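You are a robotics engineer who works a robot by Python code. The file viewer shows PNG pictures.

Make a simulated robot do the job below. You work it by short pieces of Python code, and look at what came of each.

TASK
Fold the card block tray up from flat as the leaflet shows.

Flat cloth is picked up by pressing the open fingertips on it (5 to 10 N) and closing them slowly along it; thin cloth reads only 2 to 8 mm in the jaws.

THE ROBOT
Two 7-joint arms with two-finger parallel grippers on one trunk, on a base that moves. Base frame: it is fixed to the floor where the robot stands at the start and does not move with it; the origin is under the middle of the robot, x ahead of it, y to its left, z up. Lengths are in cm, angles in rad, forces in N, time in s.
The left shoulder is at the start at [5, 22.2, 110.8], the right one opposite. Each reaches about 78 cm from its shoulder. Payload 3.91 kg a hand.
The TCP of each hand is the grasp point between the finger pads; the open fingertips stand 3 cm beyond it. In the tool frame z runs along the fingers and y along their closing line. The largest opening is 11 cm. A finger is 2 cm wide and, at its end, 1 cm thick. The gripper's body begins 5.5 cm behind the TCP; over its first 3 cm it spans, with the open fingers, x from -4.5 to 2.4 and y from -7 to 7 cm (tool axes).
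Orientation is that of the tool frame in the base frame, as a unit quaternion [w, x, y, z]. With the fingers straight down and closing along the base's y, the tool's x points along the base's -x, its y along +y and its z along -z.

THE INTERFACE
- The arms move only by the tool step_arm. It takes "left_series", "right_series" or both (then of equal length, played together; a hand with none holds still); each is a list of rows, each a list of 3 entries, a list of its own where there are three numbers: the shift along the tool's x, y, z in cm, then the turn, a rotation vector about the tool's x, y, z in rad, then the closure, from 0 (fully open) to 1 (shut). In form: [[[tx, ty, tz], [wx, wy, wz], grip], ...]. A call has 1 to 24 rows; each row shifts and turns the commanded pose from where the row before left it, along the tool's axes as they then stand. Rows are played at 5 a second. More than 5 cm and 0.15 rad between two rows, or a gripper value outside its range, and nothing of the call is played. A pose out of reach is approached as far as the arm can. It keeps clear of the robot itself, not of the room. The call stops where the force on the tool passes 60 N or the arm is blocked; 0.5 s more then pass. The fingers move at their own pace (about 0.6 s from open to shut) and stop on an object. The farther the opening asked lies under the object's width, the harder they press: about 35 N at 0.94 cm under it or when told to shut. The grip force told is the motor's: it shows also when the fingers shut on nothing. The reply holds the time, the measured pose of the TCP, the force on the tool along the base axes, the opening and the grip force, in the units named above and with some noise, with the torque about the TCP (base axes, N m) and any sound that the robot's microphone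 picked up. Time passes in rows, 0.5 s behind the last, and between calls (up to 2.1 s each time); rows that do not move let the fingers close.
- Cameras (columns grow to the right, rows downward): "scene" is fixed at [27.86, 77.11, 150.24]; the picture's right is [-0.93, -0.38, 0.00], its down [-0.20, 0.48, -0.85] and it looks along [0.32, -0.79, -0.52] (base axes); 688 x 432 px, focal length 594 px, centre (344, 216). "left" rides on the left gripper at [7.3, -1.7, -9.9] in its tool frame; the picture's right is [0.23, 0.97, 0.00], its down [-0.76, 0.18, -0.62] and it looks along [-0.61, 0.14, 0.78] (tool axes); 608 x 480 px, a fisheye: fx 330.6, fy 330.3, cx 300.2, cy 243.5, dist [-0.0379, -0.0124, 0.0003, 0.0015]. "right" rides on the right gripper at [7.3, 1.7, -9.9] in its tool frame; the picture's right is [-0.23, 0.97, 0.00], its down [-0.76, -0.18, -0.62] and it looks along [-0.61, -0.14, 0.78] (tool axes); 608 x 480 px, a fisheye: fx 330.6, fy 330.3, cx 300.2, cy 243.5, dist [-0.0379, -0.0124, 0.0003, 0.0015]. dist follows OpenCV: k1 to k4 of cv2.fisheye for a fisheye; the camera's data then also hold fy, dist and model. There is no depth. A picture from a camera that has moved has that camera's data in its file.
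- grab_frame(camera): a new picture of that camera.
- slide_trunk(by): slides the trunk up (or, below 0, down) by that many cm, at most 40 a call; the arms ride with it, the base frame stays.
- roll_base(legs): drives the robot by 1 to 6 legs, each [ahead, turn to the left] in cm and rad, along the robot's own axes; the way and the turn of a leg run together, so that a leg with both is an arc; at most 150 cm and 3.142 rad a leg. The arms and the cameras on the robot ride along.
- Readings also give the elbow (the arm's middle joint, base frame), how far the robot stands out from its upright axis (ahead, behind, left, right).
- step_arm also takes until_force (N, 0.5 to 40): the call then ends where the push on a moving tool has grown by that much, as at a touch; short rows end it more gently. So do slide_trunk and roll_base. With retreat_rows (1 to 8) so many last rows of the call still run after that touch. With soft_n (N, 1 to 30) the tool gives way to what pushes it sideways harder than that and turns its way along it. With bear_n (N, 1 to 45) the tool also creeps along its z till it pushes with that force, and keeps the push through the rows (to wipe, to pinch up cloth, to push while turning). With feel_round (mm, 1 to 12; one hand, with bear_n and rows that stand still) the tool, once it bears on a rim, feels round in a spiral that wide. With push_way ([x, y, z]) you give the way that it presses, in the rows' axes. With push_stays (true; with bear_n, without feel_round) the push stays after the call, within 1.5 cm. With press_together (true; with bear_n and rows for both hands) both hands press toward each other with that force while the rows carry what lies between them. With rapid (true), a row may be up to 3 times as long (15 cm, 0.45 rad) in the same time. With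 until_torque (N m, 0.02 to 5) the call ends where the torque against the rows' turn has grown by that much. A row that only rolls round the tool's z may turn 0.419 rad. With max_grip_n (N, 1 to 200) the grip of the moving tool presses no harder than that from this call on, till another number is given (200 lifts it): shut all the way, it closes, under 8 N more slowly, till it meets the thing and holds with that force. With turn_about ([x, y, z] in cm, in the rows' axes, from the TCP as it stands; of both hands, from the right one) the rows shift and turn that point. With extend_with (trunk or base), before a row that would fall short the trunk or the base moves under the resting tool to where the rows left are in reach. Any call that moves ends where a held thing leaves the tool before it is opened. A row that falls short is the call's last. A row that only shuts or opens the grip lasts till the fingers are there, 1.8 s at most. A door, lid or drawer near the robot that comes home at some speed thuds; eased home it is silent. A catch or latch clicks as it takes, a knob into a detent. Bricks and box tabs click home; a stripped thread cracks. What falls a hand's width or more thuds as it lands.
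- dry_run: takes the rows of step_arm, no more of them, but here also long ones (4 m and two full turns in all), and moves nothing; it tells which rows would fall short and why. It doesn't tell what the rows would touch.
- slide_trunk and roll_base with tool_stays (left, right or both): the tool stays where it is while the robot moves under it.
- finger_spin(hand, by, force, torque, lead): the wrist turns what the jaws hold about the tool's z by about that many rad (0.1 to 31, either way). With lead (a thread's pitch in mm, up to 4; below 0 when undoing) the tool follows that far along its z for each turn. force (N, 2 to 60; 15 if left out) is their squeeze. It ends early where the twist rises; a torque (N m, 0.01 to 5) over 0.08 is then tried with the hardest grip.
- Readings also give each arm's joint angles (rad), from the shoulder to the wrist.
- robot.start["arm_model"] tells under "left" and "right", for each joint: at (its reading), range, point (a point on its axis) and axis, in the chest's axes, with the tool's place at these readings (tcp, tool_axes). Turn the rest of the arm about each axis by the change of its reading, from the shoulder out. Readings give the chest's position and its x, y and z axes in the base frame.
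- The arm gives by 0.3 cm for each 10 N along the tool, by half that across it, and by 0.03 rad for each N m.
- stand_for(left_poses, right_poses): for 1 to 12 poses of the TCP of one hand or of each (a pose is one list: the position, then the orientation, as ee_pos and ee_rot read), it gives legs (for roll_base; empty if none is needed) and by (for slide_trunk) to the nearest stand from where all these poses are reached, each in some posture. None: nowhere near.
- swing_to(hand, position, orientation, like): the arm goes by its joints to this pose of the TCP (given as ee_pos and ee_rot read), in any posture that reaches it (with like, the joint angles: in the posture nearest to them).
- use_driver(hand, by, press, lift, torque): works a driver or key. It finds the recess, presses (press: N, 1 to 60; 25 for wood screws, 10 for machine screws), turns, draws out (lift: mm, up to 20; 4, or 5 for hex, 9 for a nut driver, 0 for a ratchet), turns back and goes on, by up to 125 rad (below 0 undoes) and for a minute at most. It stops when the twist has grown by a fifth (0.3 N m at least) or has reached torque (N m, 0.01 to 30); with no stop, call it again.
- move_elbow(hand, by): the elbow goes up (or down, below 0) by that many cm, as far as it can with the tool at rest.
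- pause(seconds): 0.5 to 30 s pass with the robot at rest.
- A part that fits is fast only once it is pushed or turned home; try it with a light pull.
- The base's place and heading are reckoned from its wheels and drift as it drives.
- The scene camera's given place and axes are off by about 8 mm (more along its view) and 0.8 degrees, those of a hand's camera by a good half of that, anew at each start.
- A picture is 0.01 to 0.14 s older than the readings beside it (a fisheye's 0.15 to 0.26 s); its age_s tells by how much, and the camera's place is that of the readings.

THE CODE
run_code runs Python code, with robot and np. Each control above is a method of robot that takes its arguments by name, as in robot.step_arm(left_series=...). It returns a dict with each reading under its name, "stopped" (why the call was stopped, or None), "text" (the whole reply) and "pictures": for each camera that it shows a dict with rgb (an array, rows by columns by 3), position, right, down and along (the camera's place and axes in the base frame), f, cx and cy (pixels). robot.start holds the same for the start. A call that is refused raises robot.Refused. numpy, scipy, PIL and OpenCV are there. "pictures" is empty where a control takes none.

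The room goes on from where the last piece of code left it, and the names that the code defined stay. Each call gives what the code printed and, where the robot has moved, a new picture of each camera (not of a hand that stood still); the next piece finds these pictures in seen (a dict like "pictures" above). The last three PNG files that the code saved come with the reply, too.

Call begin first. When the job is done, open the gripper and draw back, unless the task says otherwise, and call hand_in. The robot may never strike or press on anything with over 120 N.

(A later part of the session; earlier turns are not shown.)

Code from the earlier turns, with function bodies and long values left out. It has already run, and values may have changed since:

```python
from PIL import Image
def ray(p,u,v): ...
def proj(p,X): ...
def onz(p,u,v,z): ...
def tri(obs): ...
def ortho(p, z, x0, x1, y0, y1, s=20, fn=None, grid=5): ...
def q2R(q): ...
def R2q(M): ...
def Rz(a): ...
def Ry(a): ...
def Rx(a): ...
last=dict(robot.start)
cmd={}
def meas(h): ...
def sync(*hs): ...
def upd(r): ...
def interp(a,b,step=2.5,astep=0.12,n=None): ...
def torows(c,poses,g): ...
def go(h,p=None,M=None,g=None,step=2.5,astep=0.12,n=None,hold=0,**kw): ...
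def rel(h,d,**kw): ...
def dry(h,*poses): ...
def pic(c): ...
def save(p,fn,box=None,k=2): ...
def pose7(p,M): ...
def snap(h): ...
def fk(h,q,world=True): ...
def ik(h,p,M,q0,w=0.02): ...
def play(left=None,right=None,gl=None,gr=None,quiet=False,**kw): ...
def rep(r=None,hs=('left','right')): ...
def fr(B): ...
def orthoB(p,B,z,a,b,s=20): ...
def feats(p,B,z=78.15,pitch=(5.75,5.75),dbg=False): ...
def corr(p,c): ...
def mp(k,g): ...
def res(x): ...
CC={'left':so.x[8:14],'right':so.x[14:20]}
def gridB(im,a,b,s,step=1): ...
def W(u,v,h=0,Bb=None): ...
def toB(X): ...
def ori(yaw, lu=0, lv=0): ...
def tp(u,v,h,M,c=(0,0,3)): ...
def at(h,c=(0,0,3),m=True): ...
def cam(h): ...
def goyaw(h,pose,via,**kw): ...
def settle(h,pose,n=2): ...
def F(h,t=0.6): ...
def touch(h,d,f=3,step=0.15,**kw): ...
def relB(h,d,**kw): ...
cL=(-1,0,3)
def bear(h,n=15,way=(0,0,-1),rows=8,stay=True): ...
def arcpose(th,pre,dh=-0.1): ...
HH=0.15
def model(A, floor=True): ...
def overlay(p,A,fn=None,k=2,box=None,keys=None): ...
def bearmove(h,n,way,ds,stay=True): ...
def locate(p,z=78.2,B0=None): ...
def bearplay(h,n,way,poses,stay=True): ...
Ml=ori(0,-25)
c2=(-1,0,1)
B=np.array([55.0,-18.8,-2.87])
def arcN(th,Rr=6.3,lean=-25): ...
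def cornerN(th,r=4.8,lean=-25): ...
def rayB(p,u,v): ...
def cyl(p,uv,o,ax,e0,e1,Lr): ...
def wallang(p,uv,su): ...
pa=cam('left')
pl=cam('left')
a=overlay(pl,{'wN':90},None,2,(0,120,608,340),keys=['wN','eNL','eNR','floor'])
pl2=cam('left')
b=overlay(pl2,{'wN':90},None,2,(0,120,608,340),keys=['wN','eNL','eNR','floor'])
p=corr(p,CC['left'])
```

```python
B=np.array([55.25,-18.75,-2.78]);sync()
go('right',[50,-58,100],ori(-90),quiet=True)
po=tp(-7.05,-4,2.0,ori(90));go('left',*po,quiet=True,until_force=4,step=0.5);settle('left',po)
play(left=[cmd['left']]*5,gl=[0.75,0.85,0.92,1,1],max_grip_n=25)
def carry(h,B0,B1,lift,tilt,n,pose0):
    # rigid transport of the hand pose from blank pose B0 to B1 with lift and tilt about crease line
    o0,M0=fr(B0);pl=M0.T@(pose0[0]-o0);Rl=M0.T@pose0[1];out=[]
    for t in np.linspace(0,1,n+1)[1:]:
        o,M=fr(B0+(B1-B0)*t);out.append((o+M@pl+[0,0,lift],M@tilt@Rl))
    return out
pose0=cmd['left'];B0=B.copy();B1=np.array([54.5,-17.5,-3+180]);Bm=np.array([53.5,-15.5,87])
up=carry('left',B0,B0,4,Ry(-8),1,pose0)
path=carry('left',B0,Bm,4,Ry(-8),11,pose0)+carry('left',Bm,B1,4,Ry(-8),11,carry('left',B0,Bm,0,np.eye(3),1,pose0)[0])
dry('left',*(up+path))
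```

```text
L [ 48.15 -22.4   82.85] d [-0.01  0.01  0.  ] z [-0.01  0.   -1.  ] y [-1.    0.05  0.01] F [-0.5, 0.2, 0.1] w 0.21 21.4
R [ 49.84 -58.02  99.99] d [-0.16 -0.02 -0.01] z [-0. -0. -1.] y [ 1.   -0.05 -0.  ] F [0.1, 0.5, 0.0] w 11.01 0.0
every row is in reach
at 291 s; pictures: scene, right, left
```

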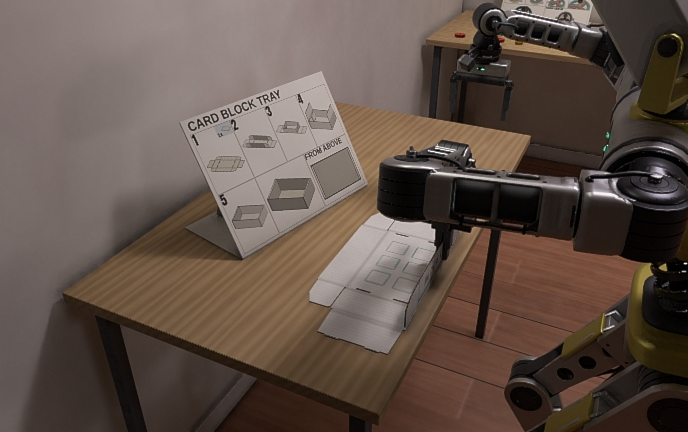

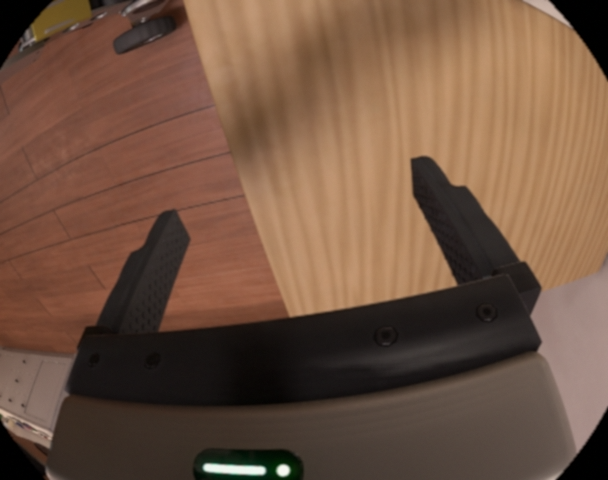

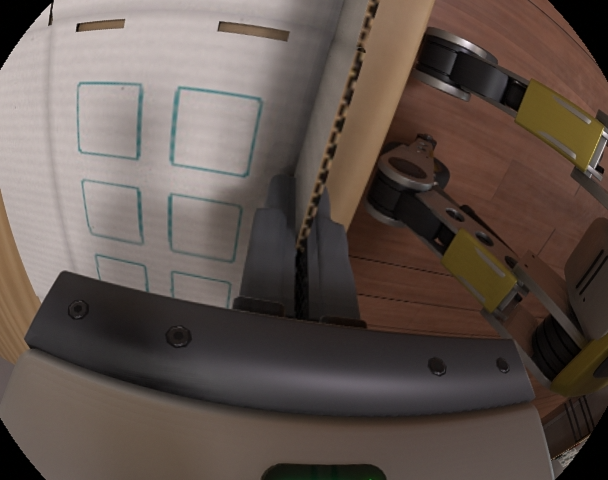

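```python
pa=corr(p,np.zeros(6));pb=cam('left')
print(tri([(pa,535,348),(pb,563,392)]),onz(pa,535,348,75),onz(pa,535,348,82))
go('left',*up[0],step=0.5)
```

```text
(array([18.531, -9.105, 84.659]), [np.float64(0.55), np.float64(0.55)]) [-1.453  5.234 75.   ] [13.094 -4.723 82.   ]
L [ 47.98 -22.33  86.96] d [-0.18  0.08  0.11] z [ 0.14 -0.01 -0.99] y [-0.99  0.05 -0.14] F [0.5, 1.0, -1.1] w 0.21 21.2
R [ 49.85 -58.01  99.99] d [-0.15 -0.01 -0.01] z [-0. -0. -1.] y [ 1.   -0.05 -0.  ] F [0.2, 0.1, 0.6] w 11.01 0.1
at 293 s; pictures: scene, left
```

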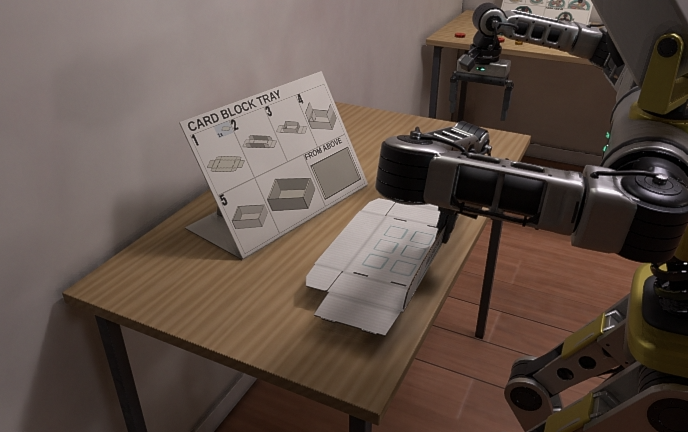

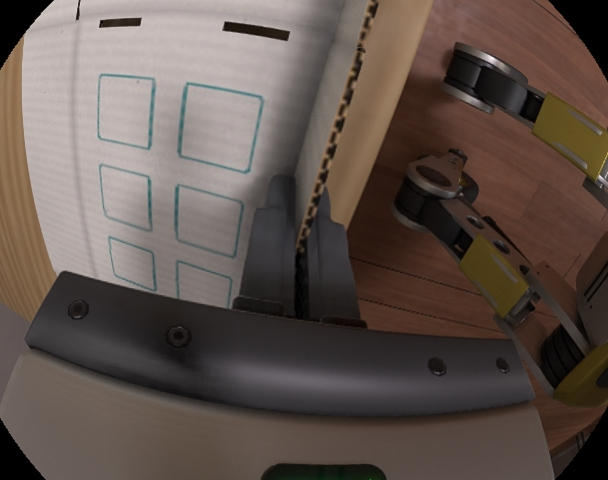

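```python
Bm=np.array([52.5,-15.5,87])
pm=carry('left',B0,Bm,0,np.eye(3),1,pose0)[0]
path=carry('left',B0,Bm,4,Ry(-8),22,pose0)+carry('left',Bm,B1,4,Ry(-8),22,pm)
play(left=path)
pend=carry('left',B0,B1,0.15,np.eye(3),1,pose0)[0]
r=go('left',*pend,step=0.3,until_force=5)
print(last['left_joint angles'])
```

```text
L [ 61.46 -13.9   87.01] d [-0.14 -0.03  0.16] z [-0.14  0.   -0.99] y [ 0.99 -0.06 -0.14] F [-0.2, 0.7, 0.2] w 0.21 21.2
R [ 49.85 -58.02  99.99] d [-0.15 -0.02 -0.01] z [-0. -0. -1.] y [ 1.   -0.05 -0.  ] F [-0.4, -0.4, -0.3] w 11.01 0.0
L [ 61.45 -13.91  83.2 ] d [-0.15 -0.04  0.2 ] z [ 0. -0. -1.] y [ 1.   -0.06  0.  ] F [0.0, 0.4, 0.0] w 0.21 21.6
R [ 49.84 -58.01 100.  ] d [-0.16 -0.01  0.  ] z [-0. -0. -1.] y [ 1.   -0.05 -0.  ] F [0.0, 0.3, 0.7] w 11.01 0.0
[1.545, 0.332, -1.836, 1.405, -1.553, 1.292, 2.646]
at 306 s; pictures: scene, left
```

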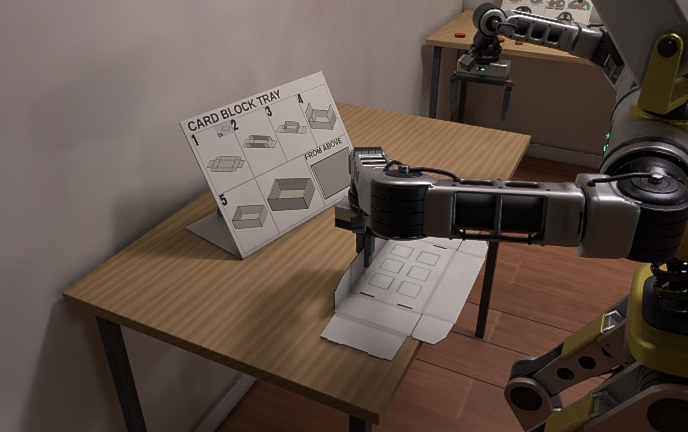

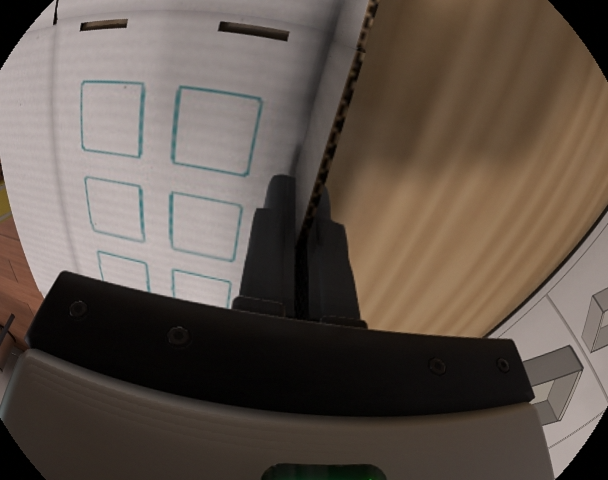

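```python
B=np.array([54.35,-17.55,-3.0])
relB('left',[0,0,-0.3],quiet=True)
play(left=[cmd['left']]*3,gl=0.7,quiet=True);sync()
relB('left',[0,0,9],quiet=True)
go('left',*tp(2,4,13,ori(180)),quiet=True);go('left',*tp(-2,2,13,ori(90)),quiet=True);go('left',*tp(-4,0,13,ori(0)),g=0,quiet=True)
p=corr(snap('left'),CC['left']);print(locate(p));B=locate(p)[0];overlay(p,{'wF':92},'a.png')
go('left',*tp(-16,0,8,Ml,c2),quiet=True)
sync()
go('right',*tp(2,-20,12,ori(-135)),quiet=True)
go('right',*tp(0,0,10,ori(-180)),quiet=True)
Mh=ori(180,17)
po=tp(1.0,0,2.0,Mh,(1,0,3));go('right',*po,quiet=True,until_force=4);settle('right',po)
touch('right',[0,0,-2.5]);bear('right',20)
print(locate(cam('left')),locate(cam('right')));rep()
```

```text
(array([ 54.216, -17.55 ,  -2.933]), 9, np.float64(0.25951385944448996))
(array([ 54.059, -17.644,  -3.362]), 6, np.float64(0.3335558940550267)) (None, 1, 0)
L [ 36.91 -16.76  86.47] d [ 0.   -0.04  0.07] z [ 0.43 -0.02 -0.9 ] y [0.04 1.   0.  ] F [-0.7, 0.1, -0.3] w 11.0 0.0
R [ 55.08 -17.66  81.32] d [0. 0. 0.] z [-0.29  0.02 -0.96] y [-0.05 -1.   -0.  ] F [-1.1, -5.0, 19.0] w 11.01 0.0
at 335 s; pictures: scene, right, left, a.png
```

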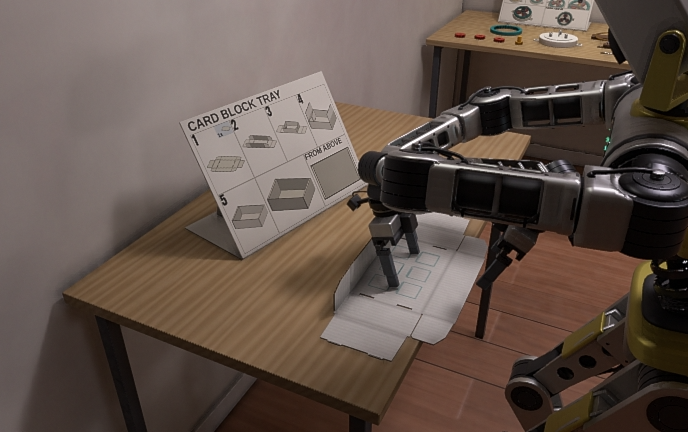

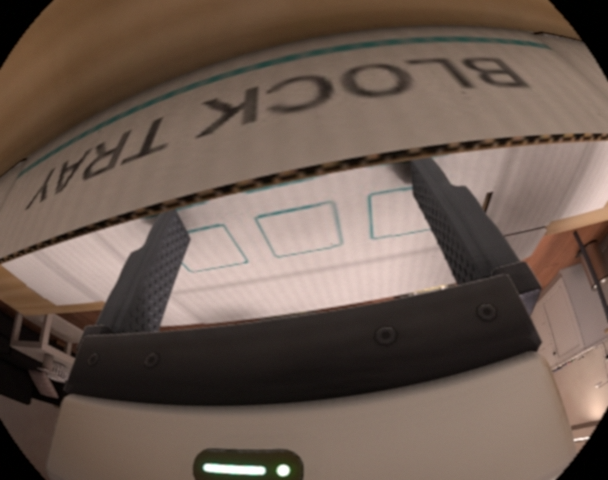

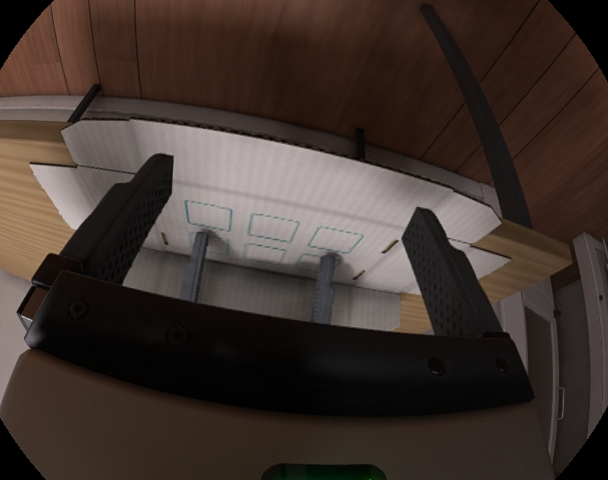

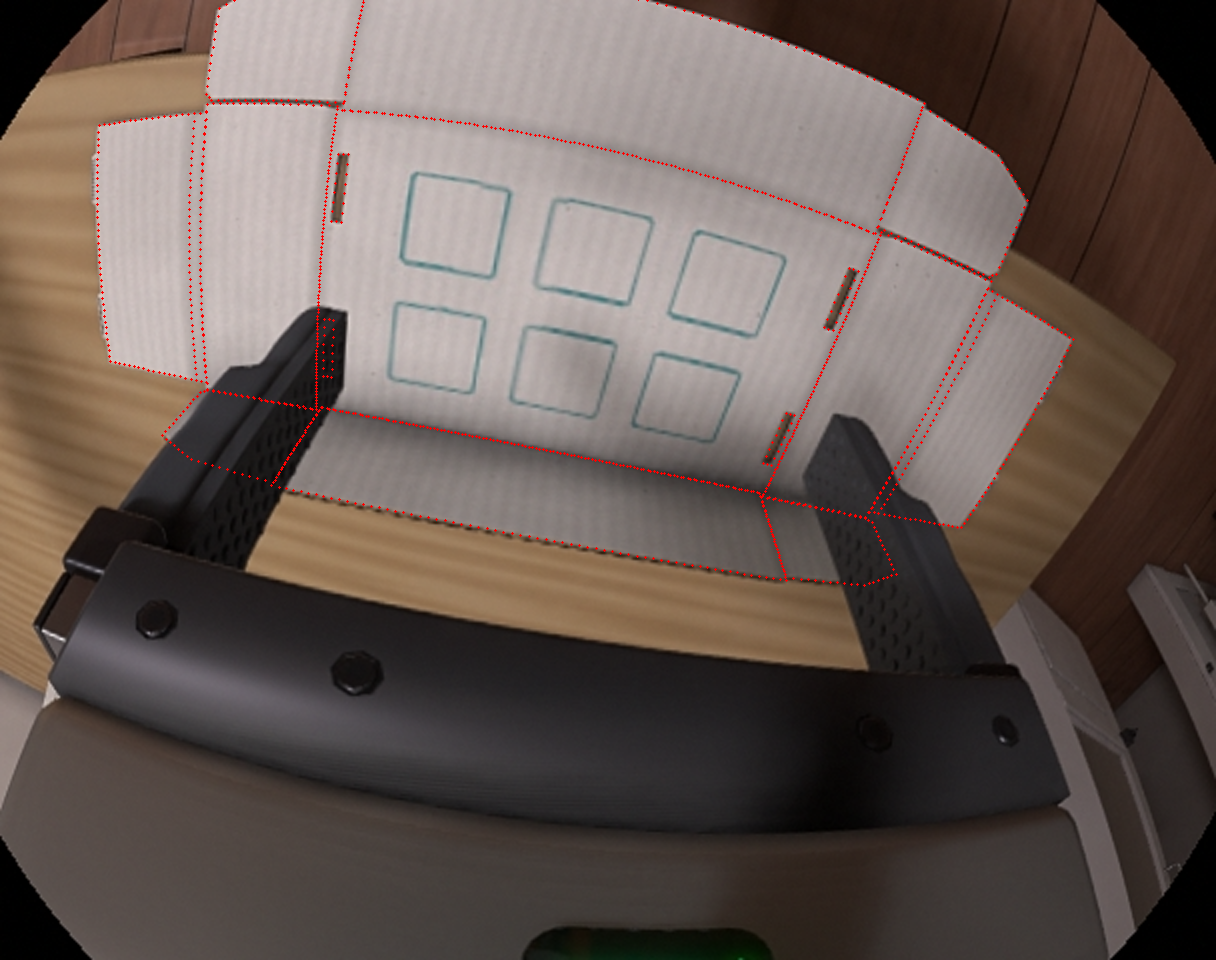

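```python
B=np.array([54.1,-17.6,-3.2])
p1=tp(-14.6,0,4,Ml,c2);p2=tp(-14.6,0,0.1,Ml,c2)
go('left',*p1,quiet=True);r=go('left',*p2,until_force=3,step=0.4,quiet=True);assert not r['stopped']
r=touch('left',[1.6,0,0],f=2,step=0.12);print(bool(r['stopped']),at('left',c2),F('left'))
r=play(left=[arcN(t) for t in np.linspace(3,60,20)],until_force=12,quiet=True);print(r['stopped'],F('left'))
assert not r['stopped']
r=play(left=[cornerN(t,4.5) for t in np.linspace(65,132,18)],quiet=True,until_force=12);print(r['stopped'],F('left',1.5),at('left',cL))
play(left=[cornerN(t,4.5) for t in np.linspace(126,60,9)],quiet=True);print(F('left'),at('left',cL))
pl=cam('left');a=overlay(pl,{'wN':90,'wF':92},'a.png',2,(0,120,608,340),keys=['wN','eNL','eNR','floor'])
```

```text
True [-13.395   0.043   0.19 ] [-1.4 -0.1  0.1]
None [-5.   0.  -0.2]
None [-4.6  0.5  3.2] [-4.415 -0.058  3.792]
[ 0.3  0.3 -0.2] [-9.612  0.049  4.028]
at 355 s; pictures: scene, left, a.png
```

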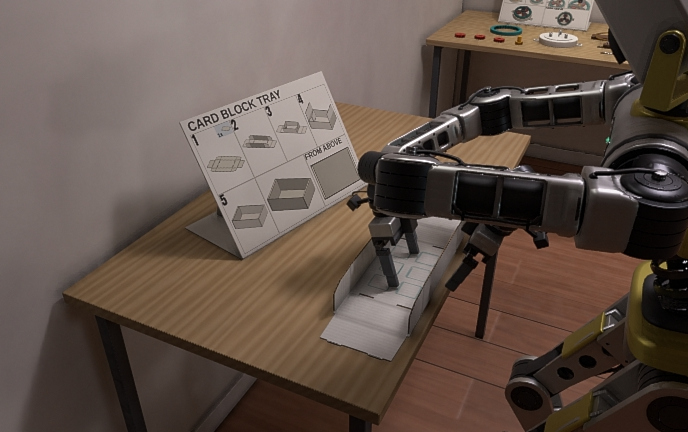

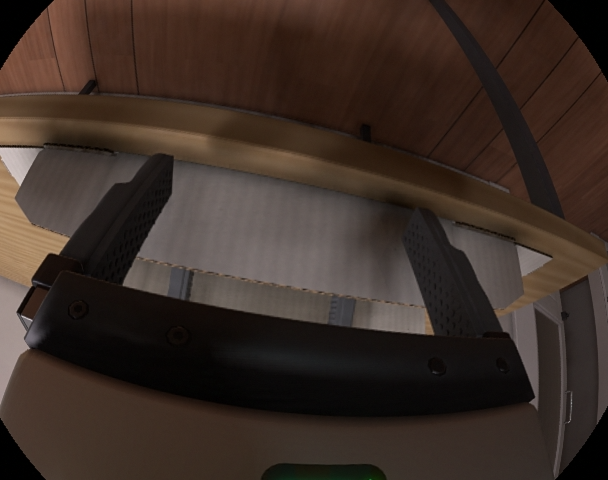

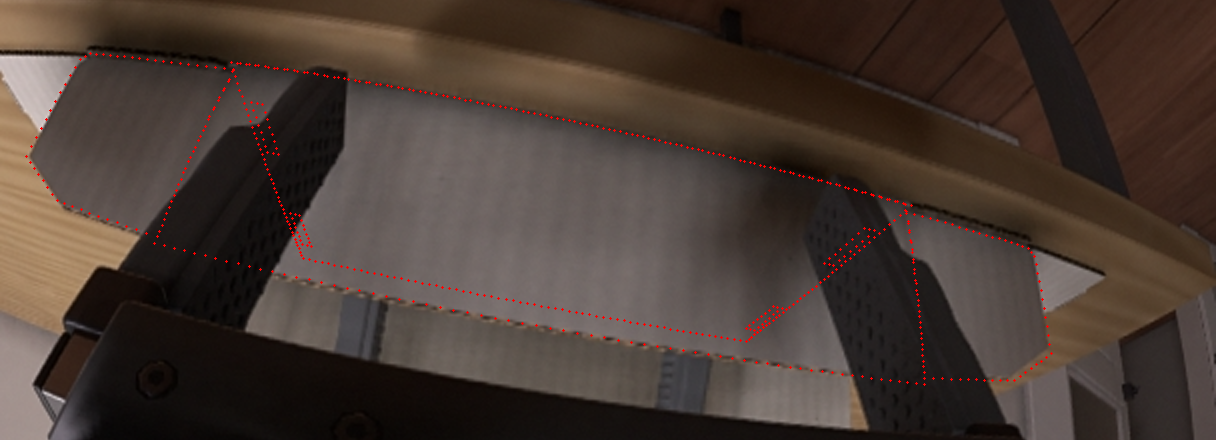

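```python
FING=np.array([(x,y,z) for x in (-1,1) for y,z in [(-1,3),(1,3),(-1.4,0),(1.4,0),(-1.4,-1.8),(1.4,-1.8)]],float)
def earpose(su,sv,th,M,r=4.0,gap=0.15,h=1.3):
    t=np.radians(th);d=np.array([-su*np.sin(t),sv*np.cos(t),0]);n=np.array([su*np.cos(t),sv*np.sin(t),0])
    Mb=fr(B)[1].T@M;off=-((FING-[0,0,3])@Mb.T@n).min()
    c=np.array([su*7.1,sv*11.0,0])+r*d+(off+gap)*n
    return tp(c[0],c[1],h,M)
def hold(h,u,v,M,g,n=20,c=(0,0,3),h0=2.0):
    po=tp(u,v,h0,M,c);r=go(h,*po,g=g,quiet=True,until_force=4);assert not r['stopped'];settle(h,po)
    r=touch(h,[0,0,-h0-0.5]);assert r['stopped'];bear(h,n);print('hold',at(h,c),F(h))
def release(h,dz=2.5):
    sync(h);relB(h,[0,0,dz],quiet=True,step=1);sync(h)
sync('left')
go('left',*tp(-11,0,10,ori(0,-10)),quiet=True)
Mp=ori(0,0,20)
go('left',*tp(-10,15,9,Mp),g=1,quiet=True)
release('right')
hold('right',0,-4.5,ori(180),0.38)
p=cam('left');print(locate(p),locate(cam('right')))
r=go('left',*earpose(-1,1,0,Mp,gap=0.9),quiet=True,until_force=3);print(r['stopped'])
overlay(cam('left'),{'wN':90,'wF':92},'a.png')
```

```text
hold [-0.16 -4.63  0.3 ] [-3.1 -4.2 19.6]
(None, 1, 0) (array([ 54.313, -17.394,  -3.234]), 7, np.float64(0.7383979094414367))
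None
at 372 s; pictures: scene, right, left, a.png
```

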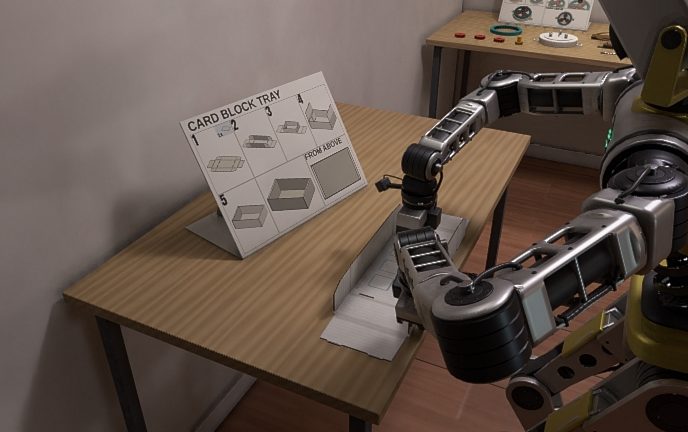

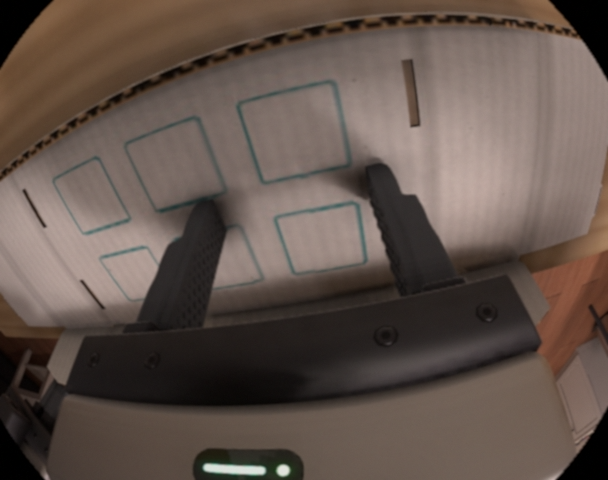

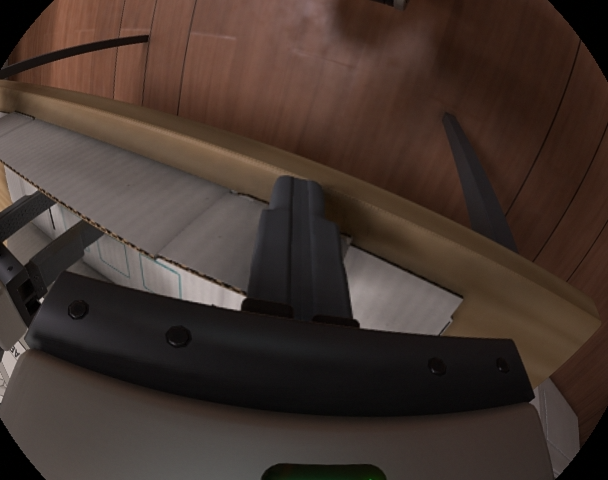

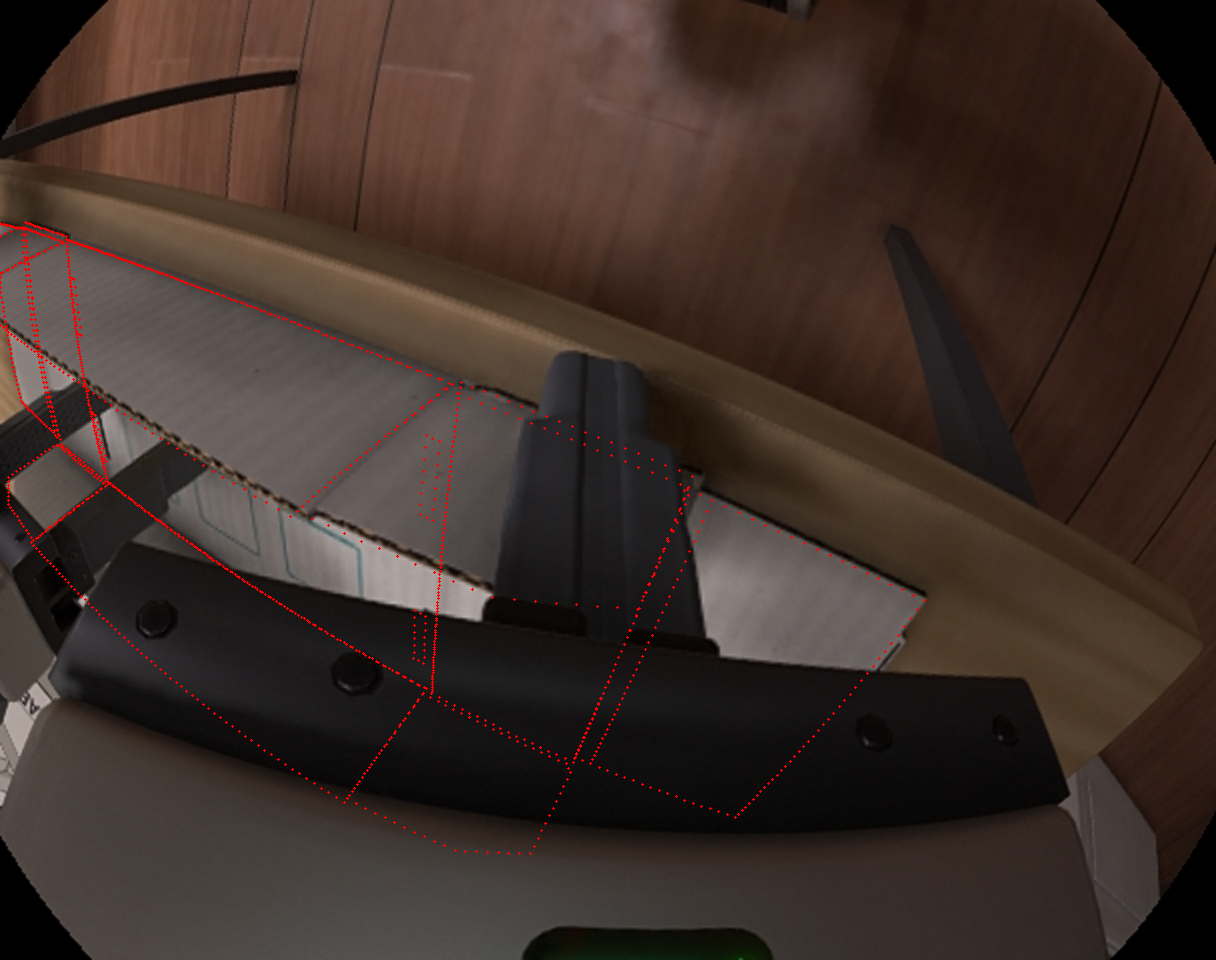

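```python
B=np.array([54.2,-17.5,-3.2])
r=play(left=[earpose(-1,1,t,Mp) for t in np.linspace(0,60,13)],until_force=8,quiet=True);print(r['stopped'],F('left'))
a=overlay(cam('left'),{'wN':90,'wF':92,'eNL':60},'a.png',2,(0,40,608,340),keys=['wN','eNL','L1','floor'])
```

```text
None [-1.  -0.2  0.7]
at 376 s; pictures: scene, left, a.png
```

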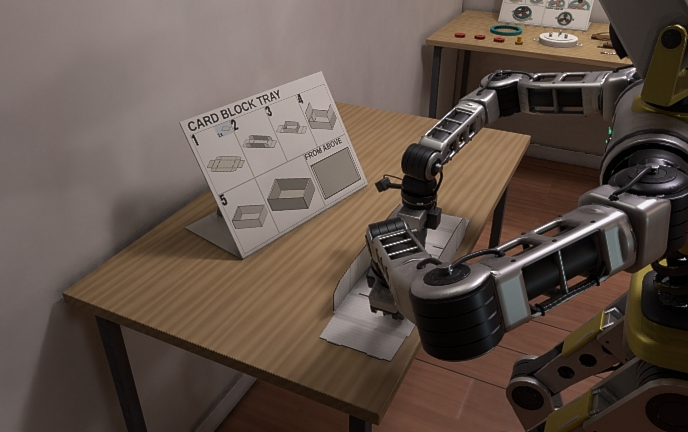

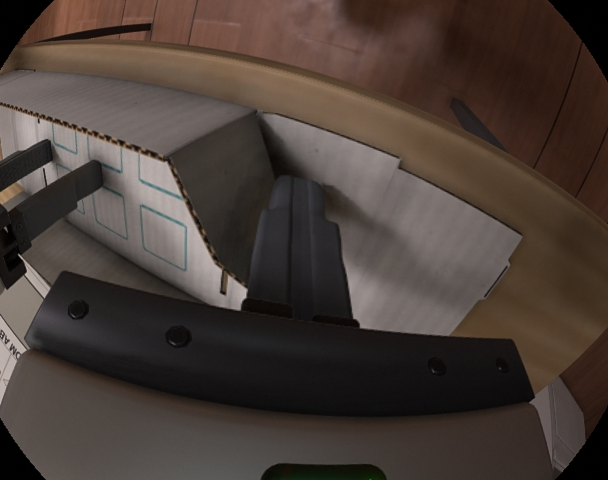

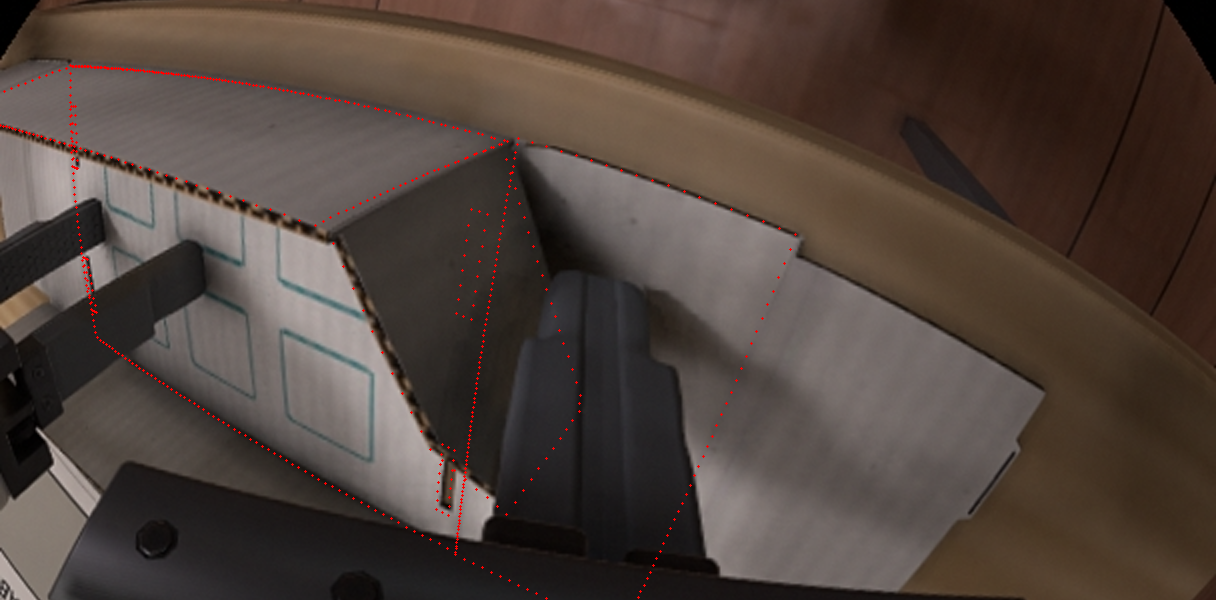

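```python
r=play(left=[earpose(-1,1,t,Mp) for t in np.linspace(65,127,13)],until_force=8,quiet=True);print(r['stopped'],F('left',1.2))
a=overlay(cam('left'),{'wN':90,'wF':92,'eNL':127},None,2,(0,40,608,340),keys=['wN','eNL','L1','floor'])
r=play(left=[earpose(-1,1,t,Mp) for t in np.linspace(120,50,8)],quiet=True)
pl=cam('left')
b=overlay(pl,{'wN':90,'wF':92,'eNL':90},None,2,(0,40,608,340),keys=['wN','eNL','L1','floor'])
Image.fromarray(np.vstack([a,b])).save('a.png')
```

```text
None [0.2 0.4 0.8]
at 382 s; pictures: scene, left, a.png
```

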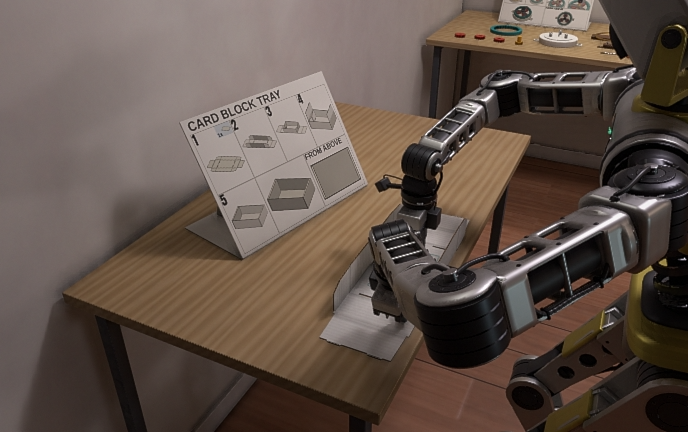

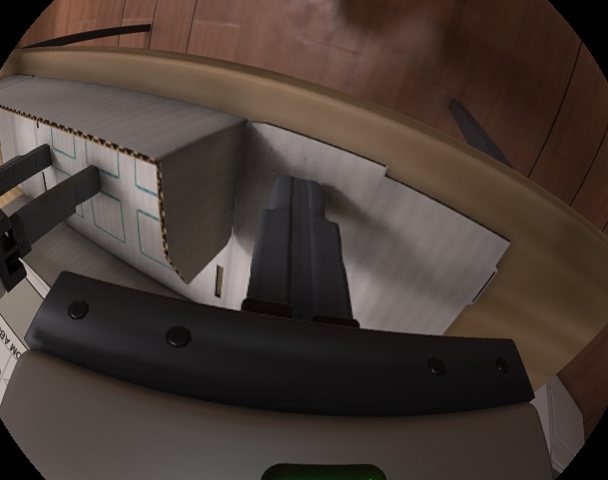

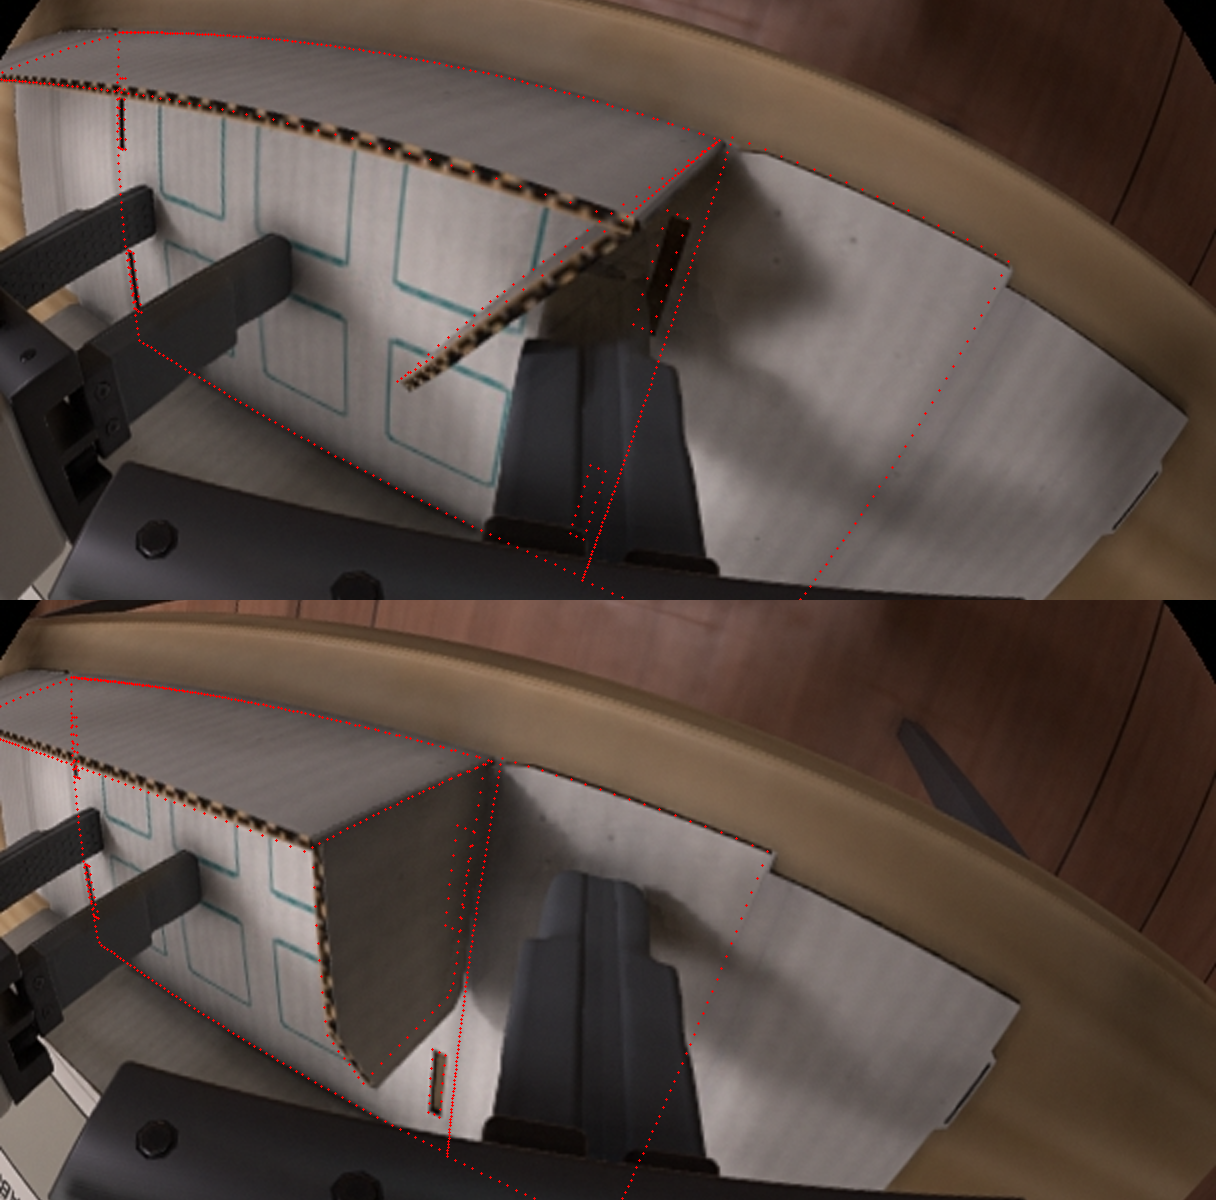

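```python
def over(h,pose,dz=8.5,**kw):
    # lift, move across, descend
    sync(h);c=at(h);up=max(0,dz-c[2])
    if up>0: relB(h,[0,0,up],quiet=True)
    hp=toB(pose[0]+3*pose[1][:,2])[2]
    go(h,pose[0]+[0,0,dz-hp],pose[1],quiet=True,**kw)
    r=go(h,*pose,quiet=True,until_force=3);assert not r['stopped'],r['stopped'];settle(h,pose)
def ear(h,su,sv,M,amax=125):
    over(h,earpose(su,sv,0,M,gap=0.9))
    r=play(**{h:[earpose(su,sv,t,M) for t in np.linspace(0,amax,24)]},until_force=8,quiet=True);print(r['stopped'],F(h,1.2))
    p1=cam(h)
    play(**{h:[earpose(su,sv,t,M) for t in np.linspace(amax-7,45,8)]},quiet=True)
    return p1,cam(h)
p1,p2=ear('left',1,1,Mp)
A={'wN':90,'wF':92,'eNL':90,'eFL':125};a=overlay(p1,A,None,2,(0,0,608,340),keys=['wN','wF','eNL','eFL','L1','floor'])
A['eFL']=90;b=overlay(p2,A,None,2,(0,0,608,340),keys=['wN','wF','eNL','eFL','L1','floor'])
Image.fromarray(np.vstack([a,b])).save('a.png')
```

```text
None [-0.4  1.4 -0.1]
at 398 s; pictures: scene, left, a.png
```

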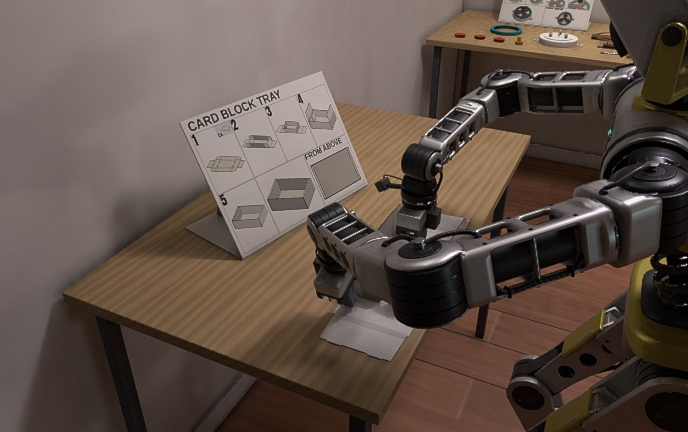

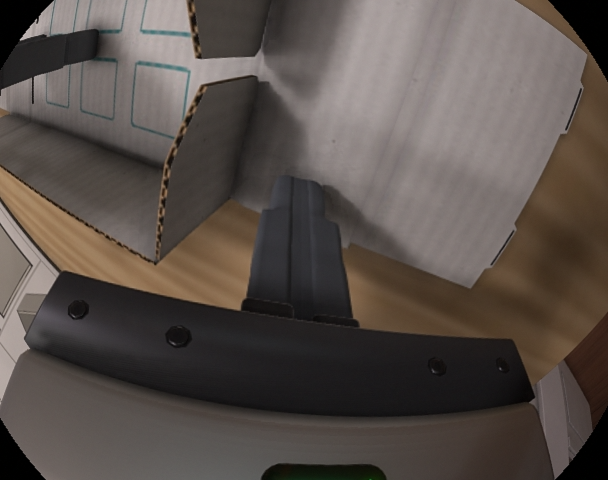

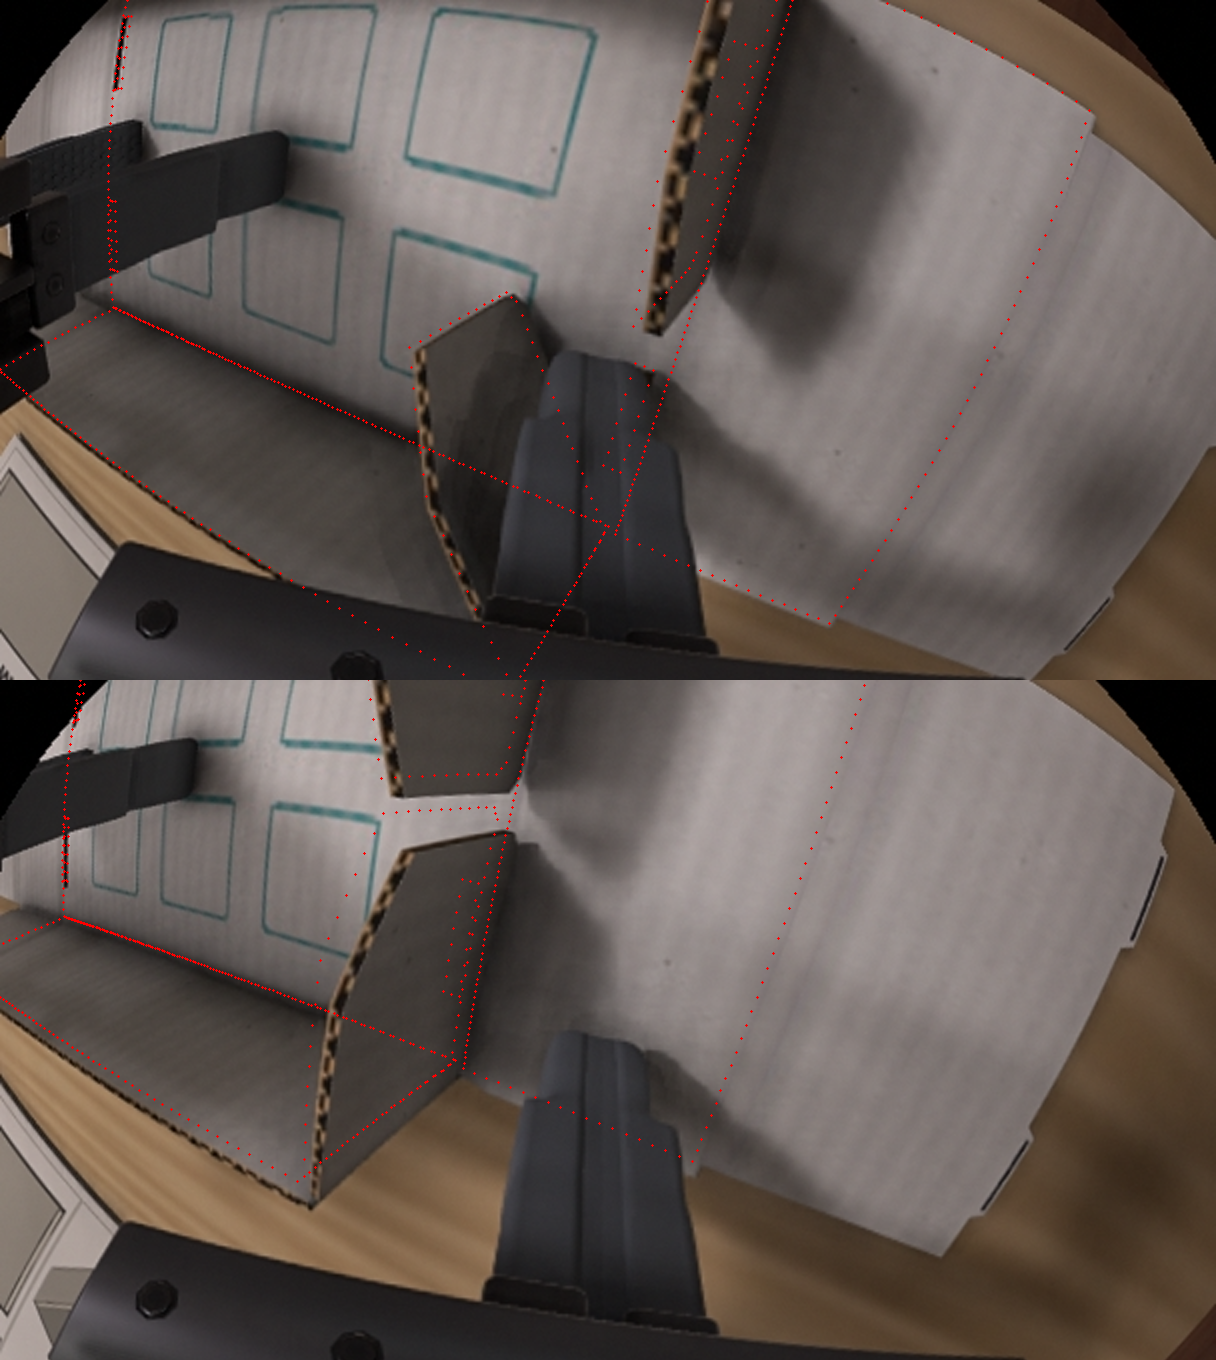

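```python
sync('left');relB('left',[0,0,8],quiet=True)
release('right',9)
go('right',*tp(0,-20,11,ori(-90)),g=1,quiet=True)
Mq=ori(0,0,-20)
go('right',*tp(-9,-16,9,Mq),quiet=True)
go('left',*tp(0,4,9,ori(0)),g=0.38,quiet=True)
p=corr(snap('left'),CC['left']);Bn=locate(p);print(Bn)
hold('left',0,4,ori(0),0.38)
print(locate(cam('left')),locate(cam('right')))
```

```text
(array([ 54.321, -17.445,  -3.053]), 8, np.float64(0.28596791793411985))
hold [0.005 3.966 0.39 ] [-3.2  4.6 20.1]
(array([ 54.271, -17.386,  -3.086]), 4, np.float64(0.41740608003105983)) (array([ 54.332, -17.539,  -2.971]), 2, np.float64(0.12241957653260137))
at 421 s; pictures: scene, right, left
```

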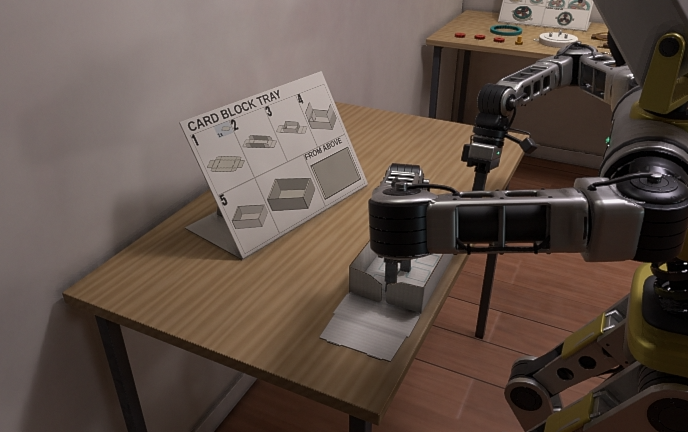

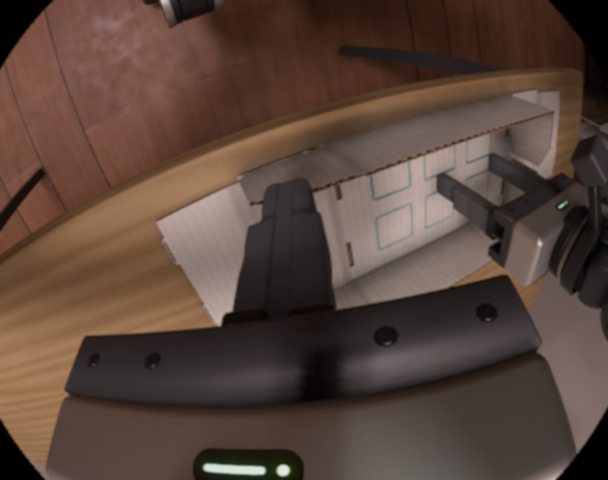

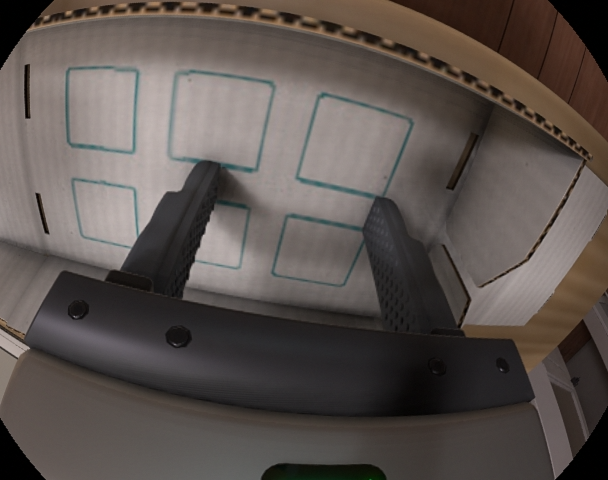

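```python
B=np.array([54.3,-17.45,-3.05])
A={'wN':90,'wF':90,'eNL':88,'eFL':88,'eNR':90,'eFR':0}
p1,p2=ear('right',-1,-1,Mq,126)
a=overlay(p2,A,None,2,(0,0,608,340),keys=['wN','wF','eNR','eFR','R1','floor'])
p1,p2=ear('right',1,-1,Mq,126);A['eFR']=90
b=overlay(p2,A,None,2,(0,0,608,340),keys=['wN','wF','eNR','eFR','R1','floor'])
Image.fromarray(np.vstack([a,b])).save('a.png')
```

```text
None [-0.1 -1.4  1.7]
None [ 0.  -0.9  1.4]
at 452 s; pictures: scene, right, a.png
```

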